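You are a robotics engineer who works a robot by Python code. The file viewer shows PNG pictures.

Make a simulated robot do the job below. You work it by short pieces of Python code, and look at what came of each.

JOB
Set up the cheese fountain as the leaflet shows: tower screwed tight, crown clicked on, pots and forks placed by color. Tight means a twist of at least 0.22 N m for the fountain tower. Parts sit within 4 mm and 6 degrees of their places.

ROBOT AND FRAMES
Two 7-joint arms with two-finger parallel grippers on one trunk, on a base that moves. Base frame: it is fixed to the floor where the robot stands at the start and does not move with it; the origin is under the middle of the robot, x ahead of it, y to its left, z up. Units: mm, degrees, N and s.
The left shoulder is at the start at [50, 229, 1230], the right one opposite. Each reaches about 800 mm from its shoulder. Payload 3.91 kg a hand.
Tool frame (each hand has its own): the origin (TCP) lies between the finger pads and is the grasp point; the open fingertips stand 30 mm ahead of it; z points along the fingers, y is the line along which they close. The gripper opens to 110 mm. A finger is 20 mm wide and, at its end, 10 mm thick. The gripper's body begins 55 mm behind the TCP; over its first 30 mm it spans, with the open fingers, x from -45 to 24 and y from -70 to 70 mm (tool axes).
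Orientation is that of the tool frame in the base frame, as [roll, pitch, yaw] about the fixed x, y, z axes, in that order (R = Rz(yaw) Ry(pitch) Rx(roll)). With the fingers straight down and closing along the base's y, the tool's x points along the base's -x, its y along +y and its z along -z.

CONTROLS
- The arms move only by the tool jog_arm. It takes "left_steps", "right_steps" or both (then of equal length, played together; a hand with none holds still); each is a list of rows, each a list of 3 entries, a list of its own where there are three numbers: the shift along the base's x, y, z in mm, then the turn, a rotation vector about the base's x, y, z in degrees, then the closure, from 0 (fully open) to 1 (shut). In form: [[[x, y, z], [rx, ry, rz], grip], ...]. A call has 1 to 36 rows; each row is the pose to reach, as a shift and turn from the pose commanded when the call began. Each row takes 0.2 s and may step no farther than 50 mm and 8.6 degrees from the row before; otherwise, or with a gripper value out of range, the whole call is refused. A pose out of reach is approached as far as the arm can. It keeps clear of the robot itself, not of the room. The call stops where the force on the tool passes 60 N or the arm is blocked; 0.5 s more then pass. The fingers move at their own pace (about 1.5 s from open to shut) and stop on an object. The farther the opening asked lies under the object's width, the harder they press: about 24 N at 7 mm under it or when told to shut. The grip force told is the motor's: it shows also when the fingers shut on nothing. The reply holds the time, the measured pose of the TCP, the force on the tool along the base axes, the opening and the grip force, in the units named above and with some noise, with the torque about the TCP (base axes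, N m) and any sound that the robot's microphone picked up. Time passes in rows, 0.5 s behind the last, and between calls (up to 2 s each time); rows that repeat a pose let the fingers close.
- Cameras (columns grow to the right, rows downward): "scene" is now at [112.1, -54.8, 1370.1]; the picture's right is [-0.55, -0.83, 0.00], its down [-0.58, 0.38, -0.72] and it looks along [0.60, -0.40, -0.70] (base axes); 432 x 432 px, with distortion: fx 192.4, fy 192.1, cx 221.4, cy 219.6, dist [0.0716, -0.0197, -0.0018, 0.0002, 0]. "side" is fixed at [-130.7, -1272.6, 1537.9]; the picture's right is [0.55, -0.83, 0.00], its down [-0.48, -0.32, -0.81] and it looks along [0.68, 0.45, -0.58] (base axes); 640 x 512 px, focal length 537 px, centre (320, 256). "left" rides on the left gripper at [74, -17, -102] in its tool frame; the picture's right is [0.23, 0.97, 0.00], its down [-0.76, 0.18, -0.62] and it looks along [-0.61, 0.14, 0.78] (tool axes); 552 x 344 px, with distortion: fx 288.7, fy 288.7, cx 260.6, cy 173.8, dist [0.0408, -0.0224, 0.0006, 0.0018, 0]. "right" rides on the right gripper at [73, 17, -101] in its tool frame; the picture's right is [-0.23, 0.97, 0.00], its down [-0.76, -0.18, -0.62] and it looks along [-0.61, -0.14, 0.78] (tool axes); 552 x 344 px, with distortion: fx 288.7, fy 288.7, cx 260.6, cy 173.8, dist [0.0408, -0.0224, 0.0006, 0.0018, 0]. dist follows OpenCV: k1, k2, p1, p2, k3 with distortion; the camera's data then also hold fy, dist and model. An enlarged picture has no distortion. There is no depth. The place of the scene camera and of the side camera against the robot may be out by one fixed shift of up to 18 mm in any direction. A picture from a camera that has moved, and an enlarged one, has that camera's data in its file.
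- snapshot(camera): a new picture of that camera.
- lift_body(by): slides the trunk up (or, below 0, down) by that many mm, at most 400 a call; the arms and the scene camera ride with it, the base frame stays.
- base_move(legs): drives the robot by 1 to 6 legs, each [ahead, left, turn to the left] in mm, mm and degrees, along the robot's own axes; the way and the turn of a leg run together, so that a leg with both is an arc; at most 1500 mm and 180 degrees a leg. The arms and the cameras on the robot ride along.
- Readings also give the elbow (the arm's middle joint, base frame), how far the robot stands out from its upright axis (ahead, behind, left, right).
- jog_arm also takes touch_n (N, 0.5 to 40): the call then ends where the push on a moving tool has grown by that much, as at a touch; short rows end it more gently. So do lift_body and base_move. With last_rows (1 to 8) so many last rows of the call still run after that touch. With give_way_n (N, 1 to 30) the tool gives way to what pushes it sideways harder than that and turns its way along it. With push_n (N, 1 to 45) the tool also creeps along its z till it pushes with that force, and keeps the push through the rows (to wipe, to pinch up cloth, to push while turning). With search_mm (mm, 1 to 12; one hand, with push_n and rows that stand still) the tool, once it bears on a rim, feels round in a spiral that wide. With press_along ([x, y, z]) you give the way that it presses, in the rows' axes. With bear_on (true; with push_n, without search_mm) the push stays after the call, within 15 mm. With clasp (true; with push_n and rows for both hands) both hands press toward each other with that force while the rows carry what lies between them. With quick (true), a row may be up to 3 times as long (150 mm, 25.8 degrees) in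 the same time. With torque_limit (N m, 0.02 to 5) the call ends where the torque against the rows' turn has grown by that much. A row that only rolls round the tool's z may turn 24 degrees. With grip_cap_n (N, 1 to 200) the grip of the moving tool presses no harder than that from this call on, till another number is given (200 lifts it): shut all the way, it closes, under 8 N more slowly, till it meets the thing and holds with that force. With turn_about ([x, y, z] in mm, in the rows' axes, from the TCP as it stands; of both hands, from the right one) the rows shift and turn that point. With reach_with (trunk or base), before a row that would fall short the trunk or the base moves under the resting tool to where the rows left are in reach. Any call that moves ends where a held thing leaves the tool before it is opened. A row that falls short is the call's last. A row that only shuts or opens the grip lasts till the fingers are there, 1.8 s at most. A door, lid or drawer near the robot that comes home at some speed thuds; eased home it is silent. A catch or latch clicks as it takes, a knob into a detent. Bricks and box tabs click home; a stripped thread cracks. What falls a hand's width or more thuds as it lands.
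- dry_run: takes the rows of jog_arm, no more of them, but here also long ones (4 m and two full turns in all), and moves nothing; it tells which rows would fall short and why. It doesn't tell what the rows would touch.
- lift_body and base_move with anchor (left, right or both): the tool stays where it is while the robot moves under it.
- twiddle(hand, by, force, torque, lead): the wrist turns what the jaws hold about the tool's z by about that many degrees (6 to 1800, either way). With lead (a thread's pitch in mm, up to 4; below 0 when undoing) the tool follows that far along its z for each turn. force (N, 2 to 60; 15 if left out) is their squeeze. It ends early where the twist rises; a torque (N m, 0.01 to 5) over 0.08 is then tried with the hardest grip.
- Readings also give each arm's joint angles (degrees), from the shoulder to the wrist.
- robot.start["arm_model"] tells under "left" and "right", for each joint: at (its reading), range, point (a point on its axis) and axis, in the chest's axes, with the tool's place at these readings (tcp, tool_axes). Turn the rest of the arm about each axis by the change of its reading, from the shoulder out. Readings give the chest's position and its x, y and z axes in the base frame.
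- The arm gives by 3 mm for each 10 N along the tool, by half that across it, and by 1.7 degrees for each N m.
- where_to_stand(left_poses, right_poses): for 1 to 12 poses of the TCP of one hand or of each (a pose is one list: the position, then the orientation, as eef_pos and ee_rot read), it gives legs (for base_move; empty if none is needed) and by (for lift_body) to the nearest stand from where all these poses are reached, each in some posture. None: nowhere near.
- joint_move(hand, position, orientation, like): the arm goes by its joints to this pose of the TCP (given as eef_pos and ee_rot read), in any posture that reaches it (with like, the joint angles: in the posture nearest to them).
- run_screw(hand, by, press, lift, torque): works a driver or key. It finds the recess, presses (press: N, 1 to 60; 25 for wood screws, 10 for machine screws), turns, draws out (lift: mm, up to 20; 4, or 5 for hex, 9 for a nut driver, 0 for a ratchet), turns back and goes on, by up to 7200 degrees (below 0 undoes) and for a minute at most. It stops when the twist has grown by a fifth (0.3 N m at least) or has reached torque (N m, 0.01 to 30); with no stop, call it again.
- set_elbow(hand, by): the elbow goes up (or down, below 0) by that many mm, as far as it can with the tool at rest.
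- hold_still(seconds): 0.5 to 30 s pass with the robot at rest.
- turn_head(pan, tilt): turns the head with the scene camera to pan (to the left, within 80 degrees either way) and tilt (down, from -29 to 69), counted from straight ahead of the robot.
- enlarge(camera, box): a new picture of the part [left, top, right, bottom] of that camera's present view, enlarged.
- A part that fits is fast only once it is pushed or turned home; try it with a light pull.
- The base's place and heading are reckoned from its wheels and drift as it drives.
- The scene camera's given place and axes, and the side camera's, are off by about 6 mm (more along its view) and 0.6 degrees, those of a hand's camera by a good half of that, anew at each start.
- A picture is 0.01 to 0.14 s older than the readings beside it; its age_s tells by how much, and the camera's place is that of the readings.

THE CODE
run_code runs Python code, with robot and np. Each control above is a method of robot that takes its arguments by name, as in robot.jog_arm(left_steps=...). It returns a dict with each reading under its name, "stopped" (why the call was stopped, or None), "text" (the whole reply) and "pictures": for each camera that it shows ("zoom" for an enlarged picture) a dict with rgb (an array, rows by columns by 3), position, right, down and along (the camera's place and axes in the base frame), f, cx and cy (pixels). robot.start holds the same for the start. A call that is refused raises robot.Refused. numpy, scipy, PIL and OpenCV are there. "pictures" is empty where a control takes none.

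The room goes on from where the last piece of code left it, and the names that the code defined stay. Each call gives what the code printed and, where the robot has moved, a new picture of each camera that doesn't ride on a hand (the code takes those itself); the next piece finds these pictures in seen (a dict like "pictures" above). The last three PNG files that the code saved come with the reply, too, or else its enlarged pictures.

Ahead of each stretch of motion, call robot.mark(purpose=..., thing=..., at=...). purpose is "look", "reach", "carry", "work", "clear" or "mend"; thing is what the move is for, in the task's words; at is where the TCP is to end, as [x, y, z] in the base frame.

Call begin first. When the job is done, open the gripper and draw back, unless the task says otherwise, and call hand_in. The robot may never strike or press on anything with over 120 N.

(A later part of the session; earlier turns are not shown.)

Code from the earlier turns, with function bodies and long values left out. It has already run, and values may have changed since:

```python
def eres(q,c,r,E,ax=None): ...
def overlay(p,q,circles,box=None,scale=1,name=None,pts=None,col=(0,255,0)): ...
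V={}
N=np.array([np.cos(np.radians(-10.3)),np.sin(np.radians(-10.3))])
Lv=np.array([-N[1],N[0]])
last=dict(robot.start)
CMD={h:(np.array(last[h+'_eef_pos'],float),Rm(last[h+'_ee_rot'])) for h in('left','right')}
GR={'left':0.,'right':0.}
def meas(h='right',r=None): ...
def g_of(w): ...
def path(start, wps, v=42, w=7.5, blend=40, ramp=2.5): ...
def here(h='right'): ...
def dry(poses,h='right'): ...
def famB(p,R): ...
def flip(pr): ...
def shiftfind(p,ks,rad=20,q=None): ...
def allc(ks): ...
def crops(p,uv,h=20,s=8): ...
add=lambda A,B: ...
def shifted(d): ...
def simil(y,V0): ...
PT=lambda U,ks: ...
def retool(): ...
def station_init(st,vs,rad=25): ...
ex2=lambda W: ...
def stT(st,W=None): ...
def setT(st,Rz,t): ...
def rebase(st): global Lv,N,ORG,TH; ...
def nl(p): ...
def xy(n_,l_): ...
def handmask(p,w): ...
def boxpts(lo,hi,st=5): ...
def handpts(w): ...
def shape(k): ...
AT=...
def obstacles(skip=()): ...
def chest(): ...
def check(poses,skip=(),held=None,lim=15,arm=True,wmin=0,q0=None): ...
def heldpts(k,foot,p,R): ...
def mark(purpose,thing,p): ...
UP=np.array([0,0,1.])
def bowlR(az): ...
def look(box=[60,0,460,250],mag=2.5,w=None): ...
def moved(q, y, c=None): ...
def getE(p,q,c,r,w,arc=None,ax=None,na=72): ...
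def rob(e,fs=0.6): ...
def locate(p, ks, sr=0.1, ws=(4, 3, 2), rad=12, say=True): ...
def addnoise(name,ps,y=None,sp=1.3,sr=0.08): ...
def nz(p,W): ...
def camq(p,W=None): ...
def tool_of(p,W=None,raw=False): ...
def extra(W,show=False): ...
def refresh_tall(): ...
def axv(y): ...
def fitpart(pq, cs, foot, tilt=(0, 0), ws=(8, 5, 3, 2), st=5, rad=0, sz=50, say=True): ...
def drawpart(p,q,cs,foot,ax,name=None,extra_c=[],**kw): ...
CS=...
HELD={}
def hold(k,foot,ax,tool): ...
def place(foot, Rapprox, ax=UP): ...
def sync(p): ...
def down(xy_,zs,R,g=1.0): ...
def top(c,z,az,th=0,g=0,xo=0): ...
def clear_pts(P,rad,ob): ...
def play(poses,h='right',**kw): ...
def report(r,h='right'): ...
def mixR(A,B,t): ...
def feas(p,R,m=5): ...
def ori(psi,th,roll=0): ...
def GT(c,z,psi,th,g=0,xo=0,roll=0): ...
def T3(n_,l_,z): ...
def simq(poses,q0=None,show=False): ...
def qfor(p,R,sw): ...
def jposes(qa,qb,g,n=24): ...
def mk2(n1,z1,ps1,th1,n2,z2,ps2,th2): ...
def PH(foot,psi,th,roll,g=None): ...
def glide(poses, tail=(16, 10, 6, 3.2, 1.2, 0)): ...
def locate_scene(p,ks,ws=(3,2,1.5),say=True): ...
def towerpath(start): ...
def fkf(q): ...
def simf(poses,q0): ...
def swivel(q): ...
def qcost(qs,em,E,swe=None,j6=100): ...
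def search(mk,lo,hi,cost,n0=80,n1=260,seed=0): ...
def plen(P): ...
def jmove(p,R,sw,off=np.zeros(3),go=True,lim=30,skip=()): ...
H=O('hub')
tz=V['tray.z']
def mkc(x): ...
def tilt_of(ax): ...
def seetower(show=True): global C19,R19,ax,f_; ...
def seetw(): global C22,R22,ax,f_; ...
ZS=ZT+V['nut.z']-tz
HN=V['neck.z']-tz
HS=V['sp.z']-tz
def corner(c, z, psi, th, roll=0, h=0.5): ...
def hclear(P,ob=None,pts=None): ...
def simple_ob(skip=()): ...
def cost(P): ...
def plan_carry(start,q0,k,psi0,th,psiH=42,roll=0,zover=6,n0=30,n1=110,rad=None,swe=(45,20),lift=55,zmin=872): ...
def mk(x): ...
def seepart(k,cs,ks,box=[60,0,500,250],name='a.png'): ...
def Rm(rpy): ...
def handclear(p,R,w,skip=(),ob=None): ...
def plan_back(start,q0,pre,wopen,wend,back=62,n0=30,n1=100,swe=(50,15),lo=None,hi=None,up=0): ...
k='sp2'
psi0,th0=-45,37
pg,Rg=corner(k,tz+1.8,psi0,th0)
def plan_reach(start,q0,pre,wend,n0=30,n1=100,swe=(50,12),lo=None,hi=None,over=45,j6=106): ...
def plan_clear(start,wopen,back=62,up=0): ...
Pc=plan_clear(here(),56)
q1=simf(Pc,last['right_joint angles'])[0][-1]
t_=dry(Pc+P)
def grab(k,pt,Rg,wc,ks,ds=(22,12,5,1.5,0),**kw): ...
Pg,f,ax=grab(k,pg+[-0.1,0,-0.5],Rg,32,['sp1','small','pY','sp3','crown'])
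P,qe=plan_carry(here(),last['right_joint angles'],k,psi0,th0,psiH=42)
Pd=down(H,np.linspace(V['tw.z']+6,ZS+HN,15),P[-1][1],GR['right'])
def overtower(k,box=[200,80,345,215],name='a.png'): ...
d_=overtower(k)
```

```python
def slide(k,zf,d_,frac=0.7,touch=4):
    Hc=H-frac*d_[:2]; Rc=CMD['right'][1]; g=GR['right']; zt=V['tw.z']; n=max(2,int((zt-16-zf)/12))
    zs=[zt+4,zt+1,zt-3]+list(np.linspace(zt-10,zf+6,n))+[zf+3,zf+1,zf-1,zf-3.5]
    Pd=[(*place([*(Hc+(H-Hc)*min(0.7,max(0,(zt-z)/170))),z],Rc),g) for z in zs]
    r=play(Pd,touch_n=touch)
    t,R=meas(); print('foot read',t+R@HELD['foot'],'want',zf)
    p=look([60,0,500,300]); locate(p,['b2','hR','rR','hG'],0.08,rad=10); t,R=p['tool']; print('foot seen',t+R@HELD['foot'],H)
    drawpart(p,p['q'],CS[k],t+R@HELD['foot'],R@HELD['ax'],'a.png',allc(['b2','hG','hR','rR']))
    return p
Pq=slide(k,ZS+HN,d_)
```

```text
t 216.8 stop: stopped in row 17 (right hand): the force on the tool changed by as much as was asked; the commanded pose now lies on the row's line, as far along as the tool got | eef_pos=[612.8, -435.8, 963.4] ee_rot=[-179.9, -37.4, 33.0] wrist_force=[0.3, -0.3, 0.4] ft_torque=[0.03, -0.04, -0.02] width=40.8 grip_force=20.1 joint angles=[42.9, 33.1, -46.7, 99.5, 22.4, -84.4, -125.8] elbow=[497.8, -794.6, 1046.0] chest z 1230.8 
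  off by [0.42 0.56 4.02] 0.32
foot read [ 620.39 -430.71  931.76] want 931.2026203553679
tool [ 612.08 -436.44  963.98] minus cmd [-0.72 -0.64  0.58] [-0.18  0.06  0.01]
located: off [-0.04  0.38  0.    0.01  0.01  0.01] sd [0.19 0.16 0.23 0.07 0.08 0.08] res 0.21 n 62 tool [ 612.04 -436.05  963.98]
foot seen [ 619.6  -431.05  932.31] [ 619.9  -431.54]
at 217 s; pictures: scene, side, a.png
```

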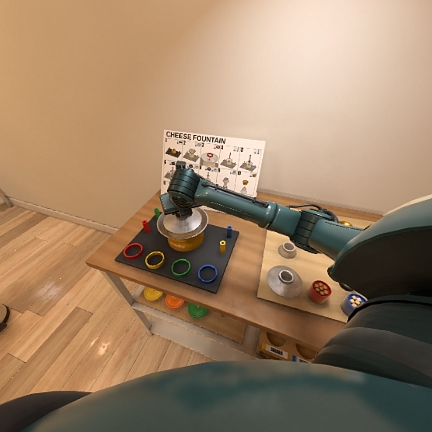

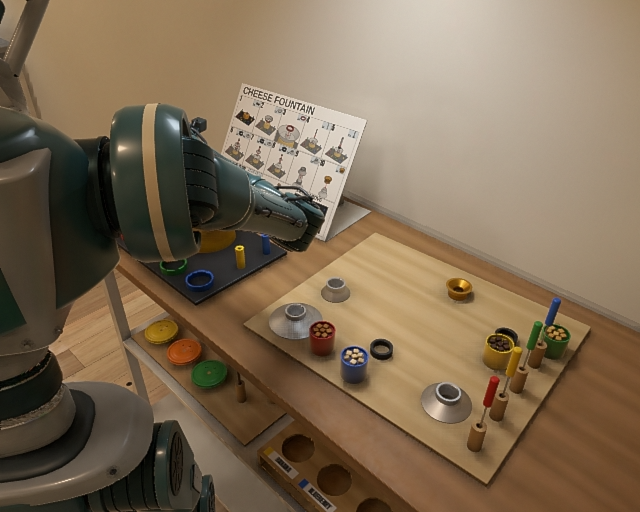

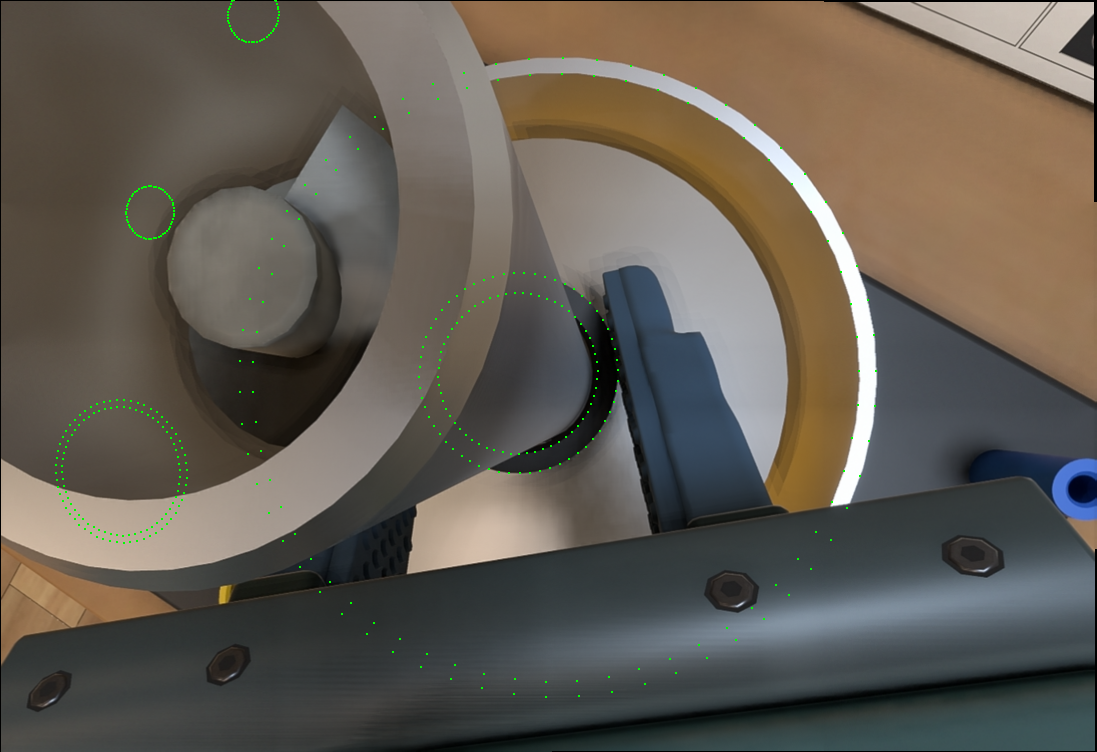

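```python
AT['sp2']=np.array([*H,ZS+HN+0.3]); 
k='mid'
for th in (37,42):
    p,R=corner(H,ZS+HN+HS+18.3,42,th); print(th,handclear(p,R,40,('big','sp2')))
    for psi in range(-100,41,10):
        p,R=corner(k,V['neck.z']-9.6,psi,th); c=handclear(p,R,54,(k,))
        print(k,th,psi,c,feas(p,R))
```

```text
37 [('tower', (5.3, 'fing')), ('hub', (56.6, 'fing'))]
mid 37 -100 [('cap', (52.5, 'fing')), ('pR', (54.7, 'fing'))] d 400 sw 90..125 at 90: [  36.   65.  -66.  106.   70. -107.   14.] ez 1116
mid 37 -90 [('pR', (49.5, 'fing')), ('cap', (52.1, 'fing'))] d 386 sw 90..125 at 90: [  37.   65.  -69.  109.   65. -108.    8.] ez 1115
mid 37 -80 [('pR', (44.5, 'fing')), ('cap', (52.6, 'fing'))] d 372 sw 90..125 at 90: [  37.   64.  -72.  113.   60. -108.    3.] ez 1115
mid 37 -70 [('pR', (38.3, 'fing')), ('cap', (53.6, 'fing'))] d 356 sw -20..120 at 90: [  37.   65.  -73.  116.   54. -108.   -3.] ez 1114
mid 37 -60 [('pR', (32.9, 'fing')), ('cap', (54.1, 'fing'))] d 341 sw -20..120 at 90: [  36.   65.  -74.  120.   47. -108.   -9.] ez 1114
mid 37 -50 [('pR', (28.9, 'fing')), ('cap', (55.7, 'fing'))] d 325 sw -15..120 at 90: [  33.   66.  -74.  123.   40. -108.  -16.] ez 1113
mid 37 -40 [('pR', (26.8, 'fing')), ('cap', (58.8, 'fing'))] d 309 sw -15..120 at 15: [ -19.   10.    2.  127.  -28. -109.  -95.] ez 936
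mid 37 -30 [('pR', (25.7, 'fing')), ('cap', (63.1, 'fing'))] d 295 sw -15..120 at 45: [ -21.   36.  -12.  130.   -8. -110.  -76.] ez 987
mid 37 -20 [('pR', (23.9, 'fing')), ('cap', (68.5, 'fing'))] d 282 sw -10..120 at 50: [ -26.   39.  -11.  133.   -8. -103.  -80.] ez 1004
mid 37 -10 [('pR', (24.0, 'fing')), ('cap', (73.6, 'fing'))] d 272 sw -10..120 at 50: [-33.  36.  -5. 135. -11. -93. -91.] ez 1009
mid 37 0 [('pR', (22.3, 'fing')), ('cap', (78.3, 'fing'))] d 265 sw -5..120 at 50: [ -39.   32.    1.  136.  -11.  -83. -104.] ez 1014
mid 37 10 [('pR', (19.2, 'fing')), ('cap', (74.4, 'fing'))] d 261 sw 5..125 at 50: [ -44.   26.    8.  137.   -8.  -72. -119.] ez 1017
mid 37 20 [('pR', (18.0, 'fing')), ('cap', (69.5, 'fing'))] d 261 sw 25..130 at 50: [ -47.   19.   15.  137.   -0.  -63. -137.] ez 1017
mid 37 30 [('pR', (19.2, 'fing')), ('cap', (64.0, 'fing'))] d 264 sw 15..95 at 50: [ -47.   14.   21.  136.   11.  -58. -157.] ez 1014
mid 37 40 [('pR', (22.5, 'fing')), ('cap', (59.4, 'fing'))] d 271 sw 15..85 at 65: [ -53.   23.   23.  135.   20.  -51. -162.] ez 1044
42 [('tower', (5.3, 'fing')), ('hub', (56.6, 'fing'))]
mid 42 -100 [('cap', (51.7, 'fing')), ('pR', (55.8, 'fing'))] d 415 sw 95..125 at 95: [  48.   63.  -81.  102.   75. -107.   15.] ez 1126
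mid 42 -90 [('pR', (50.6, 'fing')), ('cap', (52.1, 'fing'))] d 401 sw 95..125 at 95: [  49.   62.  -84.  106.   70. -108.   11.] ez 1126
mid 42 -80 [('pR', (45.6, 'fing')), ('cap', (52.6, 'fing'))] d 385 sw 95..125 at 95: [  50.   62.  -87.  109.   64. -108.    6.] ez 1126
mid 42 -70 [('pR', (39.4, 'fing')), ('cap', (54.1, 'fing'))] d 368 sw -20..125 at 95: [  50.   62.  -89.  113.   58. -109.    1.] ez 1125
mid 42 -60 [('pR', (33.9, 'fing')), ('cap', (55.3, 'fing'))] d 351 sw -20..120 at 95: [  49.   62.  -91.  117.   51. -109.   -4.] ez 1124
mid 42 -50 [('pR', (29.8, 'fing')), ('cap', (57.1, 'fing'))] d 334 sw -15..120 at 95: [  48.   63.  -93.  121.   43. -109.  -10.] ez 1124
mid 42 -40 [('pR', (27.4, 'fing')), ('cap', (60.3, 'fing'))] d 317 sw -15..120 at 15: [ -19.   11.   -2.  125.  -33. -109.  -92.] ez 936
mid 42 -30 [('pR', (27.0, 'fing')), ('cap', (64.7, 'fing'))] d 301 sw -15..120 at 35: [ -22.   28.  -11.  129.  -21. -109.  -82.] ez 969
mid 42 -20 [('pR', (24.4, 'fing')), ('cap', (70.0, 'fing'))] d 287 sw -15..120 at 50: [ -24.   40.  -17.  131.  -14. -104.  -77.] ez 1005
mid 42 -10 [('pR', (24.0, 'fing')), ('cap', (75.1, 'fing'))] d 276 sw -10..120 at 50: [-32.  38. -11. 134. -18. -94. -87.] ez 1011
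mid 42 0 [('pR', (22.3, 'fing')), ('cap', (79.8, 'fing'))] d 268 sw -5..125 at 50: [-40.  33.  -3. 136. -19. -82. -99.] ez 1018
mid 42 10 [('pR', (18.4, 'fing')), ('cap', (75.9, 'fing'))] d 264 sw 5..130 at 50: [ -46.   25.    5.  136.  -17.  -68. -114.] ez 1022
mid 42 20 [('pR', (15.8, 'fing')), ('cap', (71.0, 'fing'))] d 263 sw 25..130 at 50: [ -49.   17.   13.  136.   -8.  -56. -135.] ez 1022
mid 42 30 [('pR', (15.7, 'fing')), ('cap', (65.5, 'fing'))] d 267 sw 20..95 at 50: [ -49.   10.   21.  136.    8.  -49. -159.] ez 1018
mid 42 40 [('pR', (17.1, 'bump')), ('cap', (61.0, 'fing'))] d 275 sw 20..85 at 40: [-44.  -2.  32. 134.  29. -53. 166.] ez 994
at 217 s; pictures: none, as the robot has not moved
```

```python
print([j['range'] for j in robot.start['arm_model']['right']['joints']] if 'joints' in robot.start['arm_model']['right'] else robot.start['arm_model']['right'])
print(last['text'])
p,R=corner(H,ZS+HN+HS+18.3,42,37); print(check([(p,R,g_of(40))],skip=('big','sp2')))
for psi in(-30,-25,-20,-15,-10):
    for dz,do in((0,0),(25,0),(25,20),(50,40)):
        p,R=corner(k,V['neck.z']-9.6+dz,psi,37); p=p+np.r_[N,0]*do; print(psi,dz,do,feas(p,R,2))
```

```text
{'at': [-11.31, 101.4, 25.2, 115.38, -73.91, 97.26, -149.98], 'range': [[-66.0, 170.0], [-23.0, 147.0], [-147.0, 147.0], [2.0, 144.0], [-164.0, 164.0], [-115.0, 115.0], [-172.0, 172.0]], 'point': [[50.0, -164.6, 0.0], [50.0, -229.0, 0.0], [53.6, -320.2, 18.0], [81.4, -531.2, 64.8], [172.9, -500.6, 82.4], [348.1, -399.3, 108.2], [348.1, -399.3, 53.2]], 'axis': [[0.0, -1.0, 0.0], [-0.9806, 0.0, 0.196], [0.0388, -0.9803, 0.1939], [-0.2437, 0.1789, 0.9532], [0.859, 0.4962, 0.1265], [-0.5002, 0.8659, 0.0004], [-0.0001, 0.0004, -1.0]], 'slides': [False, False, False, False, False, False, False], 'tcp': [348.1, -399.3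, -81.8], 'tool_axes': [[-1.0, 0.0001, 0.0001], [0.0001, 1.0, 0.0004], [-0.0001, 0.0004, -1.0]]}
time: 216.8
left_eef_pos: [48.6, -171.3, 1019.7]
left_ee_rot: [180.0, -8.0, 44.2]
left_wrist_force: [-0.3, -0.3, -0.8]
left_ft_torque: [0.01, -0.03, 0.02]
left_width: 110.2
left_grip_force: 0.2
left_joint angles: [116.6, 89.3, -121.6, 126.9, -97.8, 79.5, 38.3]
left_elbow: [-264.7, -245.4, 1229.2]
right_eef_pos: [612.8, -435.8, 963.4]
right_ee_rot: [-179.9, -37.4, 33.0]
right_wrist_force: [0.3, -0.3, 0.4]
right_ft_torque: [0.03, -0.04, -0.02]
right_width: 40.8
right_grip_force: 20.1
right_joint angles: [42.9, 33.1, -46.7, 99.5, 22.4, -84.4, -125.8]
right_elbow: [497.8, -794.6, 1046.0]
right joints allow a turn about the tool's z of: [180.0, -100.0]
trunk travel left (down, up): [-451.0, 52.0]
robot x, y, heading: [55.3, -680.2, 44.0]
stands out: [600.0, 295.0, 601.0, 460.0]
chest position: [57.9, -682.2, 1230.8]
chest axes: [[0.7176, 0.6965, 0.0001], [-0.6965, 0.7176, 0.0], [-0.0001, 0.0, 1.0]]
head pan, tilt: [-33.5, 44.1]
stopped in row 17 (right hand): the force on the tool changed by as much as was asked; the commanded pose now lies on the row's line, as far along as the tool got
clear: fing-tower 5.3@0.0, rail-tower 8.8@0.0
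joints end [  46.   33.  -45.  101.   25.  -88. -127.] min [  46.   33.  -45.  101.   25.  -88. -127.] max [  46.   33.  -45.  101.   25.  -88. -127.] err 0.0
[  45.53   33.46  -45.28  101.28   25.13  -88.26 -126.98]
-30 0 0 d 295 sw -15..120 at 50: [ -20.   40.  -15.  130.   -4. -110.  -71.] ez 999
-30 25 0 d 277 sw -15..120 at 35: [ -21.   28.   -5.  134.  -14. -113.  -87.] ez 968
-30 25 20 d 287 sw -15..120 at 50: [ -19.   40.   -9.  131.   -2. -113.  -76.] ez 999
-30 50 40 d 283 sw -20..115 at 30: [ -16.   23.    5.  132.  -15. -113. -101.] ez 952
-25 0 0 d 288 sw -15..120 at 50: [ -23.   40.  -13.  131.   -6. -107.  -75.] ez 1001
-25 25 0 d 270 sw -15..120 at 50: [ -22.   41.  -11.  135.   -4. -111.  -77.] ez 1004
-25 25 20 d 280 sw -15..120 at 50: [ -22.   40.   -7.  133.   -3. -109.  -81.] ez 1001
-25 50 40 d 276 sw -20..115 at 50: [ -20.   40.   -2.  134.   -0. -111.  -85.] ez 1001
-20 0 0 d 282 sw -15..120 at 50: [ -26.   39.  -11.  133.   -8. -103.  -80.] ez 1004
-20 25 0 d 263 sw -15..115 at 50: [ -26.   40.   -9.  137.   -6. -107.  -82.] ez 1006
-20 25 20 d 274 sw -15..115 at 50: [ -25.   39.   -5.  134.   -5. -105.  -86.] ez 1002
-20 50 40 d 269 sw -15..115 at 50: [ -23.   39.    1.  135.   -1. -107.  -90.] ez 1002
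-15 0 0 d 277 sw -15..120 at 50: [-30.  38.  -8. 134. -10. -98. -86.] ez 1006
-15 25 0 d 257 sw -15..115 at 50: [ -29.   39.   -6.  138.   -8. -102.  -87.] ez 1009
-15 25 20 d 268 sw -15..115 at 50: [ -28.   38.   -2.  136.   -6. -100.  -91.] ez 1004
-15 50 40 d 263 sw -15..115 at 50: [ -26.   38.    3.  137.   -1. -103.  -96.] ez 1003
-10 0 0 d 272 sw -10..120 at 50: [-33.  36.  -5. 135. -11. -93. -91.] ez 1009
-10 25 0 d 252 sw -10..120 at 50: [-33.  37.  -3. 139.  -9. -97. -93.] ez 1011
-10 25 20 d 263 sw -10..115 at 50: [-31.  36.   1. 137.  -6. -96. -97.] ez 1006
-10 50 40 d 257 sw -15..110 at 50: [ -29.   37.    6.  138.   -2.  -99. -101.] ez 1004
at 217 s; pictures: none, as the robot has not moved
```

```python
def qcost(qs,em,E,swe=None,j6=100,j4=134):
    return max(0,qs[:,1].max()-66)*1.5+max(0,-j6-qs[:,5].min())*2+max(0,qs[:,3].max()-j4)*2+max(0,em-8)+max(0,-160-qs[:,6].min())*2+max(0,-55-qs[:,0].min())*2+max(0,975-E[:,2].min())*0.5+(0 if swe is None else max(0,abs(swivel(qs[-1])-swe[0])-swe[1])*0.5)
def plan_reach1(start,q0,pre,wend,lo,hi,n0=30,n1=100,swe=(50,12),over=(0,0,35),j6=106,j4=136):
    # one free via point
    p1,R0,go=start; ge=g_of(wend); th0=np.degrees(np.arccos(-R0[2,2])); th1=np.degrees(np.arccos(-pre[1][2,2])); ob=simple_ob()
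    po=pre[0]+np.r_[over[0]*N+over[1]*Lv,over[2]]
    def mk(x): return path(start,[(T3(x[0],x[1],x[2]),ori(x[3],(th0+th1)/2),ge),(po,pre[1],ge),(pre[0],pre[1],ge)],v=42,w=7,blend=[130,60,0],ramp=2.5)
    def cost(P): return qcost(*simf(P,q0),swe=swe,j6=j6,j4=j4)+plen(P)+max(0,25-hclear(P[1:-3],ob))*0.7
    x=search(mk,lo,hi,cost,n0,n1); P=glide(mk(x),(9,4,1,0)); qs,em,E=simf(P,q0); print('reach',len(P),qs[-1].round(0),'sw',swivel(qs[-1]).round(),qs.min(0).round(0),qs.max(0).round(0),round(em,1)); return P,qs[-1]
def plan_carry(start,q0,k,psi0,th,psiH=42,roll=0,zover=6,n0=30,n1=110,rad=None,swe=(45,20),lift=55,zmin=872,out=(0,0),j4=134,thH=None,lo=None,hi=None):
    f0=start[0]+start[1]@HELD['foot']; g=start[2]; zt=V['tw.z']; rad=rad or max(r for r,_,_ in shape(k))
    w0=[PH([*f0[:2],f0[2]+lift],psi0,th,roll,g)] if not any(out) else [PH([*f0[:2],f0[2]+14],psi0,th,roll,g),PH([*(f0[:2]+out[0]*N+out[1]*Lv),f0[2]+lift],psi0,th,roll,g)]
    def mk(x): return path(start,w0+[PH(T3(x[0],x[1],x[2]),x[3],th,roll,g),PH(T3(x[4],-323-rad-62,zt+24),x[5],th,roll,g),PH([*H-2*Lv,zt+26],psiH,th,roll,g),PH([*H,zt+zover],psiH,th,roll,g)],v=42,w=7,blend=[35]*len(w0)+[150,45,16],ramp=2.5)
    l0=nl(f0)[1]
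    x=search(mk,lo or [660,max(l0+60,-760) if l0<-700 else l0+30,zmin,-50,660,0],hi or [850,-560,1040,60,740,55],lambda P:qcost(*simf(P,q0),swe=swe,j6=106,j4=j4)+plen(P),n0,n1)
    P=glide(mk(x),(11,6,3,1,0)); qs,em,E=simf(P,q0); print('carry',len(P),qs[-1].round(0),'sw',swivel(qs[-1]).round(),qs.min(0).round(0),qs.max(0).round(0),round(em,1)); return P,qs[-1]
psi0,th0=-18,37
pg,Rg=corner(k,V['neck.z']-9.6,psi0,th0)
sync(Pq)
Pc=plan_clear(here(),56,back=70); q1=simf(Pc,last['right_joint angles'])[0][-1]
P,qe=plan_reach1(Pc[-1],q1,(pg+UP*24,Rg),56,[620,-640,930,-25],[780,-470,1060,40],over=(22,15,22),j4=138)
check(Pc+P); t_=dry(Pc+P)
Pd=[(pg+UP*d,Rg,g_of(56)) for d in (24,12,0)]; check(Pd,q0=qe); qg=simf(Pd,qe)[0][-1]
AT0=dict(AT); H0=dict(HELD); hold(k,AT[k],UP,(pg,Rg))
P2,q2=plan_carry((pg,Rg,g_of(30)),qg,k,psi0,th0,lift=55,out=(30,10),j4=138); check(P2,held=HELD['pts'],q0=qg,wmin=40)
AT.update(AT0)
```

```text
search 16.8 [ 696. -544.  970.    8.]
reach 14 [ -14.   64.  -30.  137.   10. -104.  -57.] sw 78.0 [ -14.   36.  -44.  113.   10. -106. -122.] [ 44.  64. -27. 137.  26. -97. -57.] 0.8
clear: fing-sp2 6.7@0.02, fing-big 8.2@0.0, rail-tower 8.5@0.0, fing-tower 12.8@0.06
joints end [ -14.   64.  -30.  137.   10. -104.  -57.] min [ -14.   33.  -47.   99.   10. -106. -126.] max [ 44.  64. -27. 137.  26. -84. -57.] err 0.2
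20 rows: every row is in reach
clear: fing-mid 2.5@0.8
joints end [ -14.   62.  -32.  133.    6. -101.  -57.] min [ -14.   62.  -32.  133.    6. -104.  -57.] max [ -14.   64.  -30.  137.   10. -101.  -57.] err 0.1
search 13.5 [ 702. -560.  872.   -1.  703.   50.]
carry 21 [  61.   32.  -42.  103.   36. -104. -129.] sw 52.0 [ -14.   32.  -42.  103.    7. -106. -134.] [  63.   66.  -26.  136.   50. -101.  -57.] 1.1
clear: held-table 8.1@0.0, held-tower 9.0@0.98, held-pR 13.9@0.0
joints end [  61.   32.  -42.  103.   36. -104. -129.] min [ -14.   32.  -42.  103.    7. -106. -134.] max [  63.   66.  -26.  136.   50. -101.  -57.] err 0.2
at 217 s; pictures: scene, side
```

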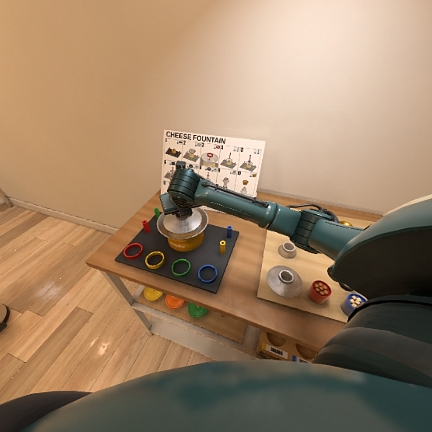

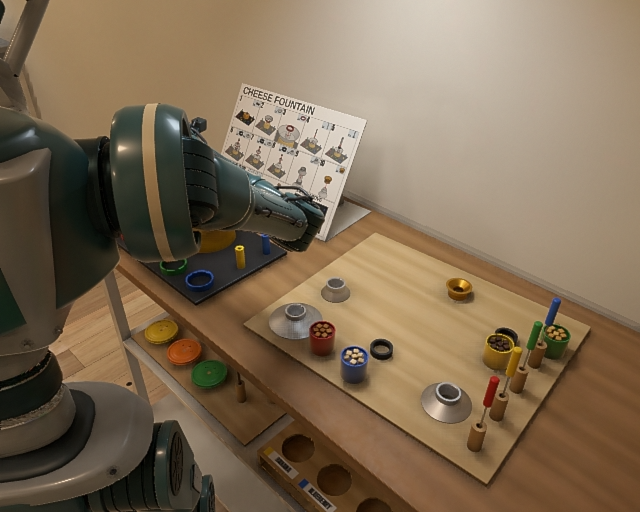

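```python
mark('clear','first spacer',Pc[-1][0]); r=play(Pc)
mark('reach','middle tier',pg); r=play(P)
Pk,fk_=seepart(k,CS[k],['cap','pR','sp1','pB'],box=[60,0,500,300])
```

```text
t 218.7 stop: None | eef_pos=[576.2, -460.2, 1019.1] ee_rot=[-179.9, -37.4, 33.0] wrist_force=[0.6, 0.2, -0.6] ft_torque=[-0.01, 0.0, 0.02] width=55.7 grip_force=0.2 joint angles=[44.7, 35.7, -44.7, 112.3, 26.1, -96.2, -122.8] elbow=[508.3, -799.1, 1053.5] chest z 1230.8 
t 221.8 stop: None | eef_pos=[501.6, -777.6, 881.7] ee_rot=[179.9, -36.7, -27.2] wrist_force=[0.1, 0.3, 1.1] ft_torque=[-0.01, -0.01, 0.0] width=55.7 grip_force=0.0 joint angles=[-13.6, 64.2, -30.1, 137.1, 10.2, -104.2, -56.1] elbow=[430.1, -1018.8, 1087.0] chest z 1229.2 
tool [ 502.01 -777.45  880.46] minus cmd [ 1.84 -0.62 -0.53] [ 0.15  0.33 -0.15]
located: off [-0.35 -0.7  -0.24 -0.01  0.04  0.04] sd [0.09 0.08 0.13 0.07 0.06 0.03] res 0.13 n 131 tool [ 501.66 -778.14  880.22]
located-read [ 0.06 -0.54 -1.48] located-cmd [ 1.49 -1.32 -0.77] [ 0.14  0.36 -0.11]
part: foot [ 508.8  -781.11  808.99] tilt [ 0.01 -0.01] sd [0.04 0.04 0.14 0.05 0.05] res 0.18 n 171
mid moved [0.1  0.05 0.1 ]
at 222 s; pictures: scene, side, a.png
```

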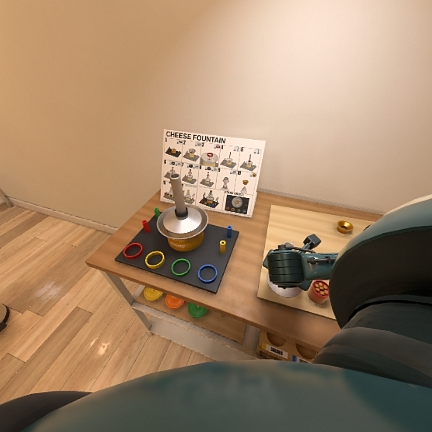

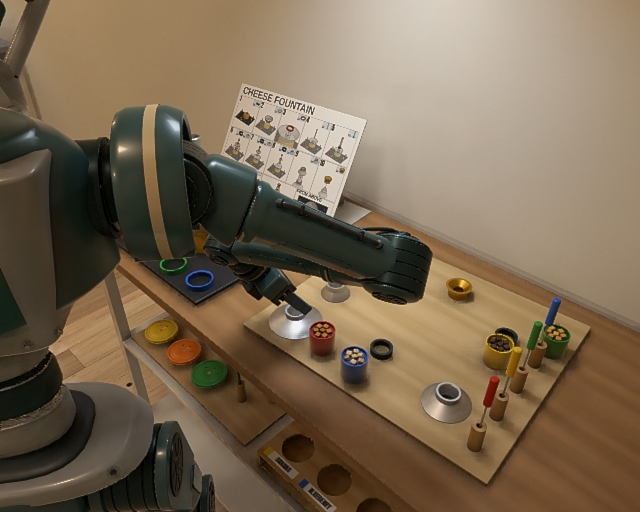

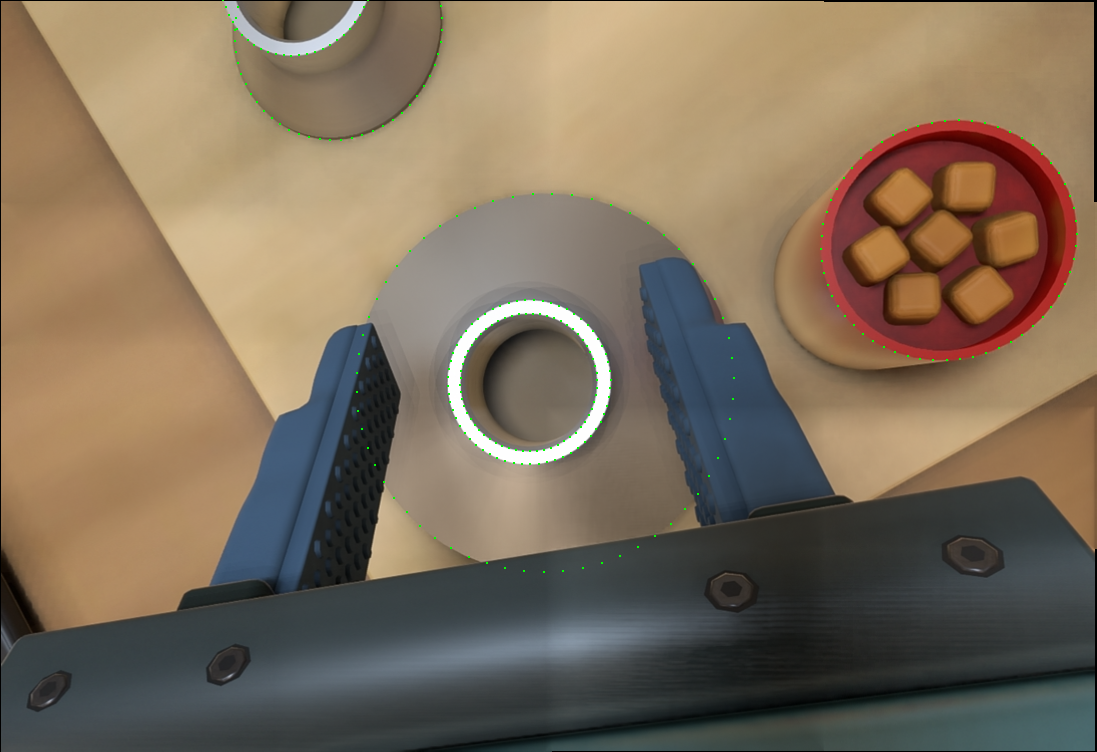

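```python
Pg,f,ax=grab(k,pg+[-0.9,0.8,0.6],Rg,30,['cap','pR'],ds=(19,10,4,1.2,0))
hold(k,f,UP,Pg['tool']); print(HELD['foot'])
P,qe=plan_carry(here(),last['right_joint angles'],k,psi0,th0,lift=55,out=(30,10),j4=138,zmin=900)
check(P,held=HELD['pts'],wmin=40); dry(P)
Z2=ZS+HN+HS+0.3
Pd=down(H,np.linspace(V['tw.z']+6,Z2,15),P[-1][1],GR['right']); check(Pd,q0=qe,wmin=40)
```

```text
t 223.8 stop: None | eef_pos=[501.4, -776.5, 858.2] ee_rot=[179.9, -36.7, -27.2] wrist_force=[-0.6, 0.1, -0.5] ft_torque=[-0.05, -0.01, -0.02] width=38.7 grip_force=21.6 joint angles=[-13.0, 61.4, -32.9, 133.4, 6.9, -102.2, -56.4] elbow=[425.4, -1017.5, 1071.6] chest z 1229.2 
tool [ 501.18 -775.04  856.87] minus cmd [ 1.91  0.98 -0.72] [ 0.15  0.29 -0.1 ]
located: off [-0.33 -0.25  0.66 -0.02  0.03  0.  ] sd [0.08 0.08 0.18 0.07 0.07 0.04] res 0.15 n 74 tool [ 500.85 -775.29  857.53]
located-cmd [ 1.58  0.74 -0.06]
part: foot [ 509.08 -780.92  808.63] tilt [ 0.15 -0.47] sd [0.15 0.13 0.47 0.4  0.29] res 0.61 n 59
mid moved [ 0.38  0.24 -0.26]
[-21.26   1.25  45.13]
search 15.0 [ 682. -560.  900.    4.  709.   55.]
carry 21 [  62.   32.  -42.  103.   36. -104. -129.] sw 52.0 [ -13.   32.  -42.  102.    8. -106. -138.] [ 63.  67. -25. 137.  54. -98. -56.] 1.3
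clear: held-table 8.0@0.0, held-tower 9.0@0.98, held-pR 13.0@0.0
joints end [  62.   32.  -42.  103.   36. -104. -129.] min [ -13.   32.  -42.  102.    8. -106. -138.] max [ 63.  67. -25. 137.  54. -98. -56.] err 0.2
21 rows: every row is in reach
clear: fing-tower 4.0@0.4, rail-tower 8.8@0.87
joints end [  48.   34.  -48.  101.   27.  -88. -125.] min [  48.   32.  -48.  101.   27. -104. -129.] max [  62.   34.  -42.  103.   36.  -88. -125.] err 0.2
at 224 s; pictures: scene, side, a.png
```

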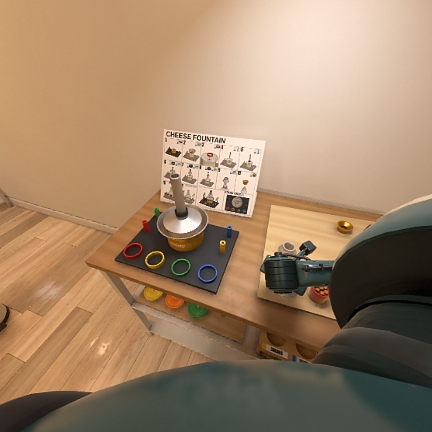

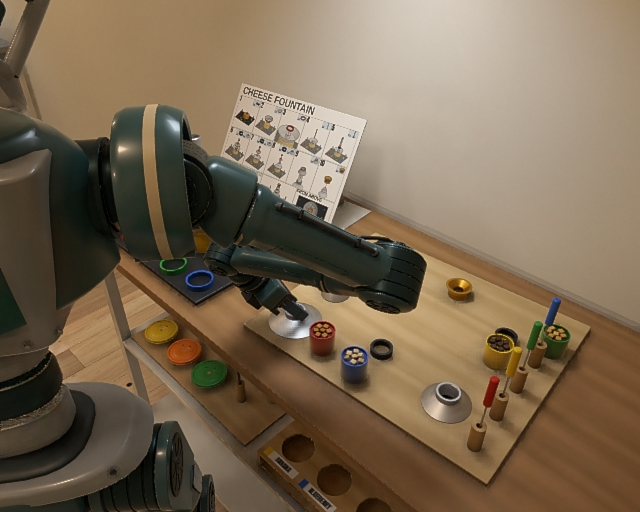

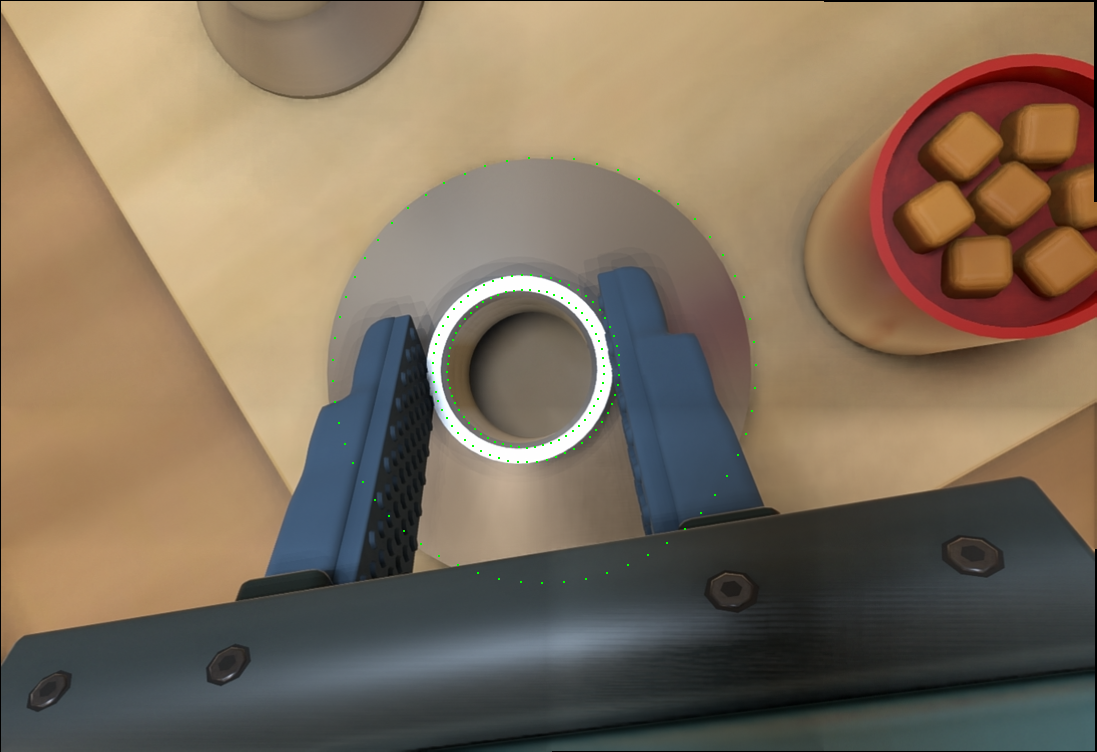

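```python
def refit(p,k,f0):
    t,R=p['tool']; f0=f0-R[:,1]*((f0-t)@R[:,1])
    f,ax=fitpart([(p,p['q'])],CS[k],f0,ws=(7,4,2),st=1,sz=1); drawpart(p,p['q'],CS[k],f,ax,'b.png'); return f,ax
def grab(k,pt,Rg,wc,ks,ds=(22,12,5,1.5,0),**kw):
    g0=GR['right']; P=[(pt+UP*d,Rg,g0) for d in ds]+[(pt,Rg,g_of(wc))]
    r=play(P,**kw)
    p=look([60,0,500,300]); locate(p,ks,0.08,rad=10); print('located-cmd',p['tool'][0]-CMD['right'][0])
    f,ax=refit(p,k,AT[k]); print(k,'moved',f-AT[k]); return p,f,ax
f,ax=refit(Pg,k,f); hold(k,f,UP,Pg['tool']); print(HELD['foot'])
if abs(HELD['foot'][1])<0.5:
    P,qe=plan_carry(here(),last['right_joint angles'],k,psi0,th0,lift=55,out=(30,10),j4=138,zmin=900)
    check(P,held=HELD['pts'],wmin=40); t_=dry(P)
    if 'every row' in t_:
        mark('carry','middle tier',place([*H,Z2],P[-1][1])[0]); r=play(P); d_=overtower(k)
```

```text
part: foot [ 509.67 -779.72  808.89] tilt [ 0.03 -0.29] sd [0.07 0.05 0.19 0.13 0.13] res 0.15 n 156
[-21.11  -0.08  44.92]
search 15.1 [ 697. -570.  900.   -0.  710.   55.]
carry 21 [  62.   32.  -42.  103.   36. -104. -129.] sw 52.0 [ -13.   32.  -42.  103.    8. -106. -139.] [ 63.  67. -25. 137.  54. -98. -56.] 1.3
clear: held-table 8.3@0.0, held-tower 9.0@0.98, held-pR 14.3@0.0
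joints end [  62.   32.  -42.  103.   36. -104. -129.] min [ -13.   32.  -42.  103.    8. -106. -139.] max [ 63.  67. -25. 137.  54. -98. -56.] err 0.2
21 rows: every row is in reach
t 228.4 stop: None | eef_pos=[611.1, -438.0, 1125.9] ee_rot=[-179.9, -36.9, 33.2] wrist_force=[-1.1, -0.4, -1.1] ft_torque=[-0.02, 0.03, 0.02] width=38.7 grip_force=21.6 joint angles=[61.9, 32.8, -42.8, 103.3, 36.3, -103.6, -128.6] elbow=[535.2, -754.6, 1117.7] chest z 1229.7 
tool [ 612.09 -437.74 1125.  ] minus cmd [ 0.43 -0.77 -1.28] [ 0.23 -0.11  0.13]
part: foot [ 620.46 -432.07 1076.42] tilt [ 0.55 -0.29] sd [0.08 0.06 0.14 0.13 0.18] res 0.26 n 126
inliers 134 part-tower [ 0.44 -1.23  4.31] cmd part-tower [0. 0. 6.] slip [0.04 0.02 0.01] read-cmd [-0.55 -1.03 -0.38]
at 228 s; pictures: scene, side, b.png, a.png
```

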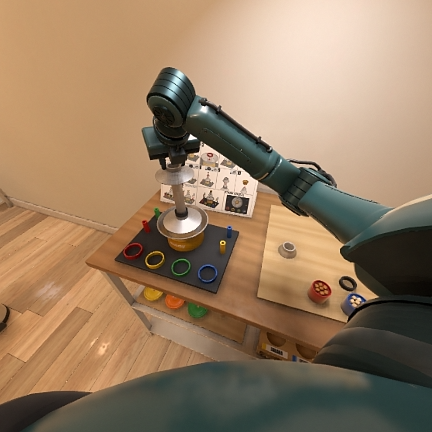

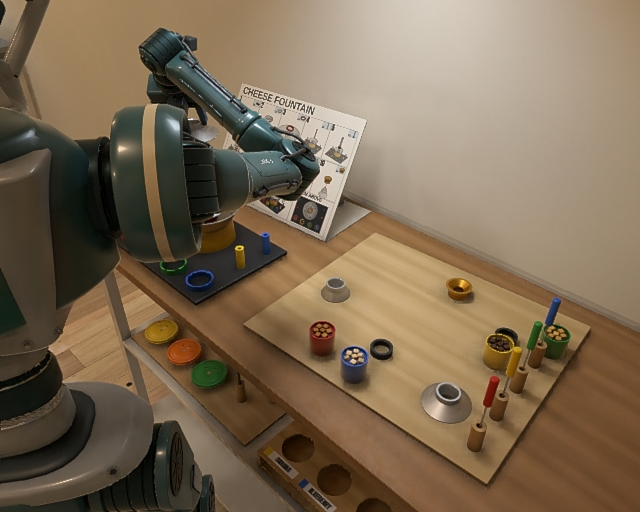

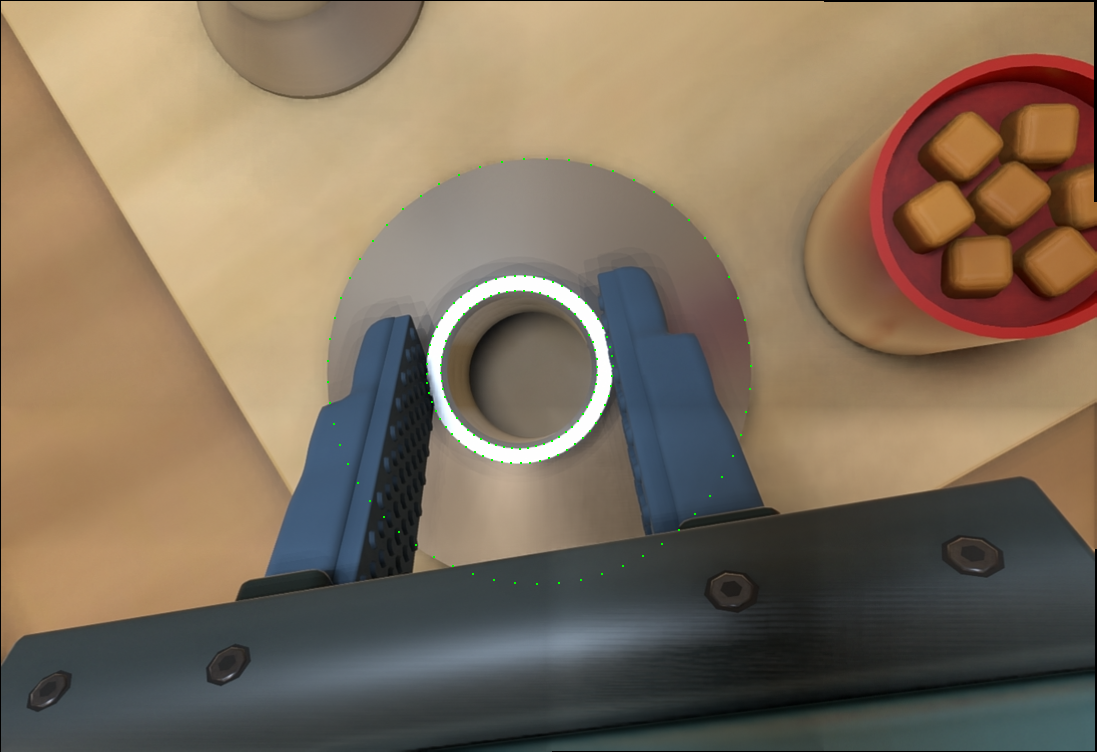

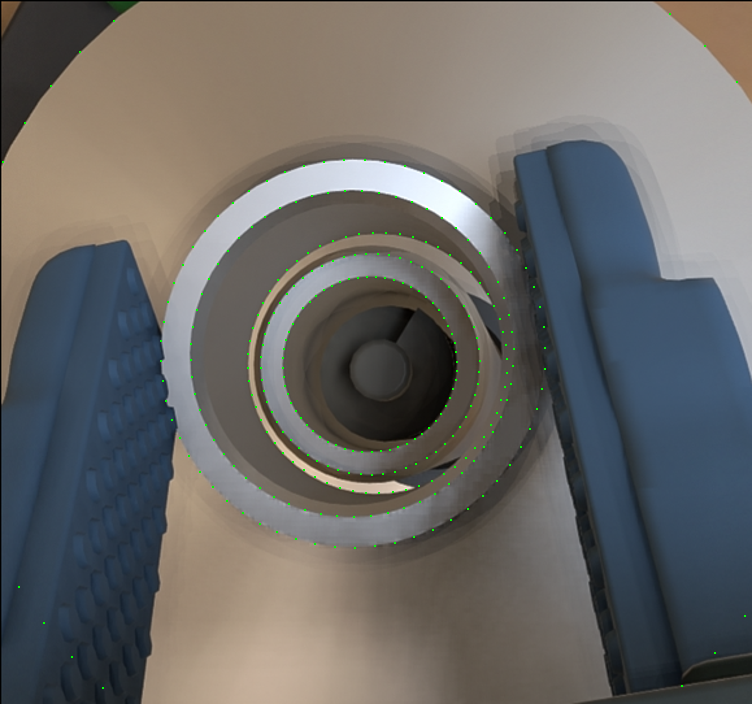

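```python
Pq=slide(k,Z2,d_,frac=0.6)
AT['mid']=np.array([*H,Z2])
k='sp1'
for th in (36,):
    for psi in range(-80,41,10):
        p,R=corner(k,tz+1.5,psi,th); c=handclear(p,R,54,(k,))
        print(k,th,psi,c,feas(p,R))
```

```text
t 233.4 stop: stopped in row 11 (right hand): the force on the tool changed by as much as was asked; the commanded pose now lies on the row's line, as far along as the tool got | eef_pos=[610.8, -435.1, 1026.8] ee_rot=[179.7, -37.0, 33.0] wrist_force=[3.1, -1.8, -2.4] ft_torque=[-0.04, -0.04, -0.03] width=38.7 grip_force=21.1 joint angles=[50.6, 34.1, -46.7, 102.9, 28.6, -92.5, -125.5] elbow=[518.4, -781.4, 1073.1] chest z 1231.3 
  off by [-0.77  1.65 36.42] 0.47
foot read [ 619.41 -429.69  978.22] want 945.2402753585598
tool [ 610.71 -436.85 1026.5 ] minus cmd [-0.09 -1.75 -0.3 ] [-0.04  0.01  0.01]
located: off [-0.01  0.57  0.03  0.01 -0.02  0.06] sd [0.21 0.19 0.22 0.06 0.05 0.04] res 0.14 n 346 tool [ 610.69 -436.27 1026.53]
foot seen [ 619.3  -430.87  977.95] [ 619.9  -431.54]
sp1 36 -80 [('pB', (8.4, 'fing')), ('pR', (9.4, 'bump'))] d 367 sw -20..115 at 70: [ -37.   43.   19.  114.   21. -109.  -47.] ez 1044
sp1 36 -70 [('pB', (4.8, 'fing')), ('pR', (9.4, 'bump'))] d 352 sw -20..110 at 50: [ -32.   26.   27.  117.    0. -107.  -73.] ez 988
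sp1 36 -60 [('pB', (0.1, 'fing')), ('pR', (9.6, 'bump'))] d 338 sw -15..105 at 50: [ -35.   22.   28.  120.   -3. -100.  -82.] ez 990
sp1 36 -50 [('pB', (-0.3, 'fing')), ('pR', (10.0, 'bump'))] d 326 sw -5..100 at 50: [-38.  18.  30. 123.  -4. -93. -92.] ez 992
sp1 36 -40 [('pB', (2.8, 'fing')), ('pR', (9.4, 'bump'))] d 317 sw 0..90 at 50: [ -41.   14.   33.  125.   -4.  -85. -103.] ez 994
sp1 36 -30 [('pB', (8.4, 'fing')), ('pR', (9.4, 'bump'))] d 311 sw 5..85 at 50: [ -42.    9.   36.  126.   -2.  -76. -116.] ez 996
sp1 36 -20 [('pR', (9.4, 'bump')), ('pB', (9.4, 'bump'))] d 309 sw 15..80 at 50: [ -43.    5.   40.  127.    3.  -68. -130.] ez 996
sp1 36 -10 [('pB', (9.4, 'bump')), ('pR', (10.0, 'bump'))] d 311 sw 30..80 at 50: [ -43.    1.   45.  126.   11.  -62. -147.] ez 996
sp1 36 0 [('pB', (9.4, 'bump')), ('pR', (16.0, 'rail'))] d 316 sw 10..80 at 50: [ -43.   -1.   50.  125.   21.  -58. -164.] ez 994
sp1 36 10 [('pB', (9.4, 'bump')), ('pR', (18.5, 'rail'))] d 325 sw -20..75 at 35: [-31.  -9.  63. 123.  32. -65. 165.] ez 961
sp1 36 20 [('pB', (9.4, 'bump')), ('pR', (28.5, 'rail'))] d 336 sw -20..55 at 50: [-41.  -2.  58. 121.  43. -59. 162.] ez 990
sp1 36 30 [('pB', (7.8, 'fing')), ('pR', (39.6, 'rail'))] d 350 sw -20..80 at 50: [-40.  -0.  61. 118.  53. -63. 148.] ez 988
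sp1 36 40 [('pB', (2.3, 'fing')), ('pR', (42.2, 'fing'))] d 365 sw -20..80 at 50: [-40.   2.  63. 114.  60. -67. 136.] ez 988
at 233 s; pictures: scene, side, a.png
```

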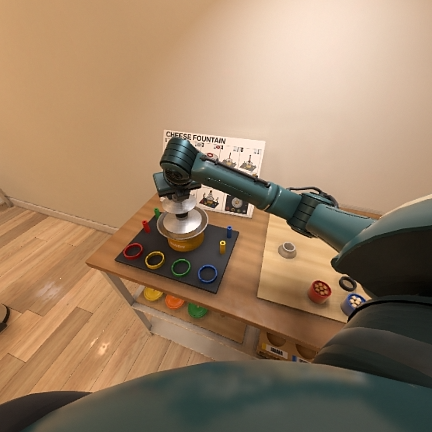

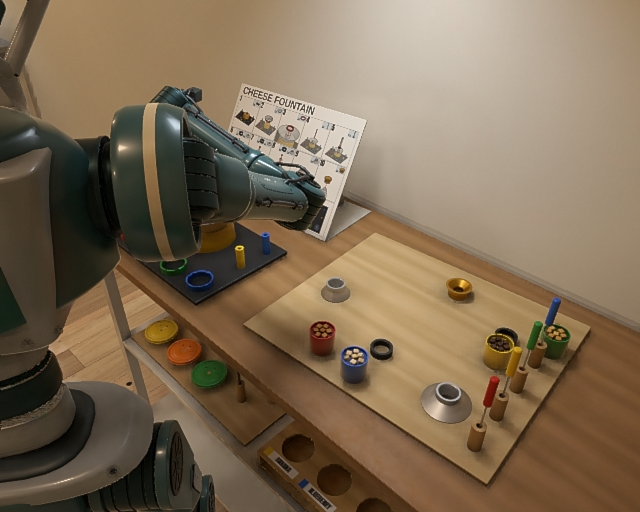

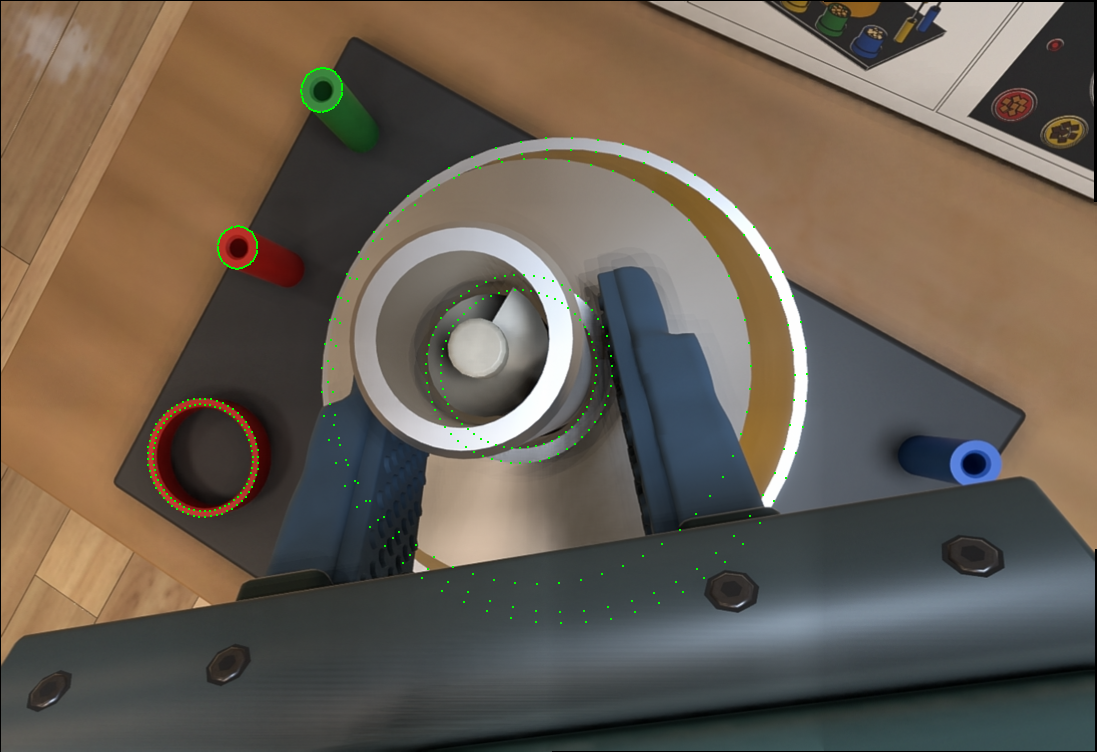

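```python
k='mid'; AT.pop('mid')
p0,R0,g=here(); z0=Pq['tool'][0][2]+(Pq['tool'][1]@HELD['foot'])[2]; dz=z0-Z2; print(dz)
sh=np.array([1.1,-0.9,0])
Pd=[(p0+sh-UP*d,R0,g) for d in (2,8,18,dz-6,dz-3,dz-1,dz+1,dz+3.5)]
r=play(Pd,touch_n=4)
t,R=meas(); print('foot read',t+R@HELD['foot'],'want',Z2)
Pq=look([60,0,500,300]); locate(Pq,['b2','hR','rR','hG'],0.08,rad=10); t,R=Pq['tool']; print('foot seen',t+R@HELD['foot'],H)
drawpart(Pq,Pq['q'],CS[k],t+R@HELD['foot'],R@HELD['ax'],'a.png',allc(['b2','hG','hR','rR']))
```

```text
32.705939564461346
t 236.0 stop: stopped in row 8 (right hand): the force on the tool changed by as much as was asked; the commanded pose now lies on the row's line, as far along as the tool got | eef_pos=[611.9, -437.0, 996.6] ee_rot=[-179.7, -36.6, 33.1] wrist_force=[0.2, 2.4, -2.3] ft_torque=[0.06, 0.01, 0.0] width=38.7 grip_force=21.3 joint angles=[47.5, 34.8, -47.8, 101.6, 27.3, -87.9, -125.0] elbow=[513.4, -787.7, 1062.4] chest z 1231.3 
  off by [ 0.   -1.    6.01] 0.78
foot read [ 619.96 -431.37  947.95] want 945.2402753585598
tool [ 613.23 -437.42  995.82] minus cmd [ 1.33 -0.42 -0.78] [ 0.04 -0.17 -0.22]
located: off [-1.24 -0.09  0.43 -0.02  0.03  0.12] sd [0.18 0.18 0.22 0.07 0.05 0.04] res 0.15 n 339 tool [ 612.   -437.51  996.26]
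foot seen [ 620.18 -431.88  947.63] [ 619.9  -431.54]
at 236 s; pictures: scene, side, a.png
```

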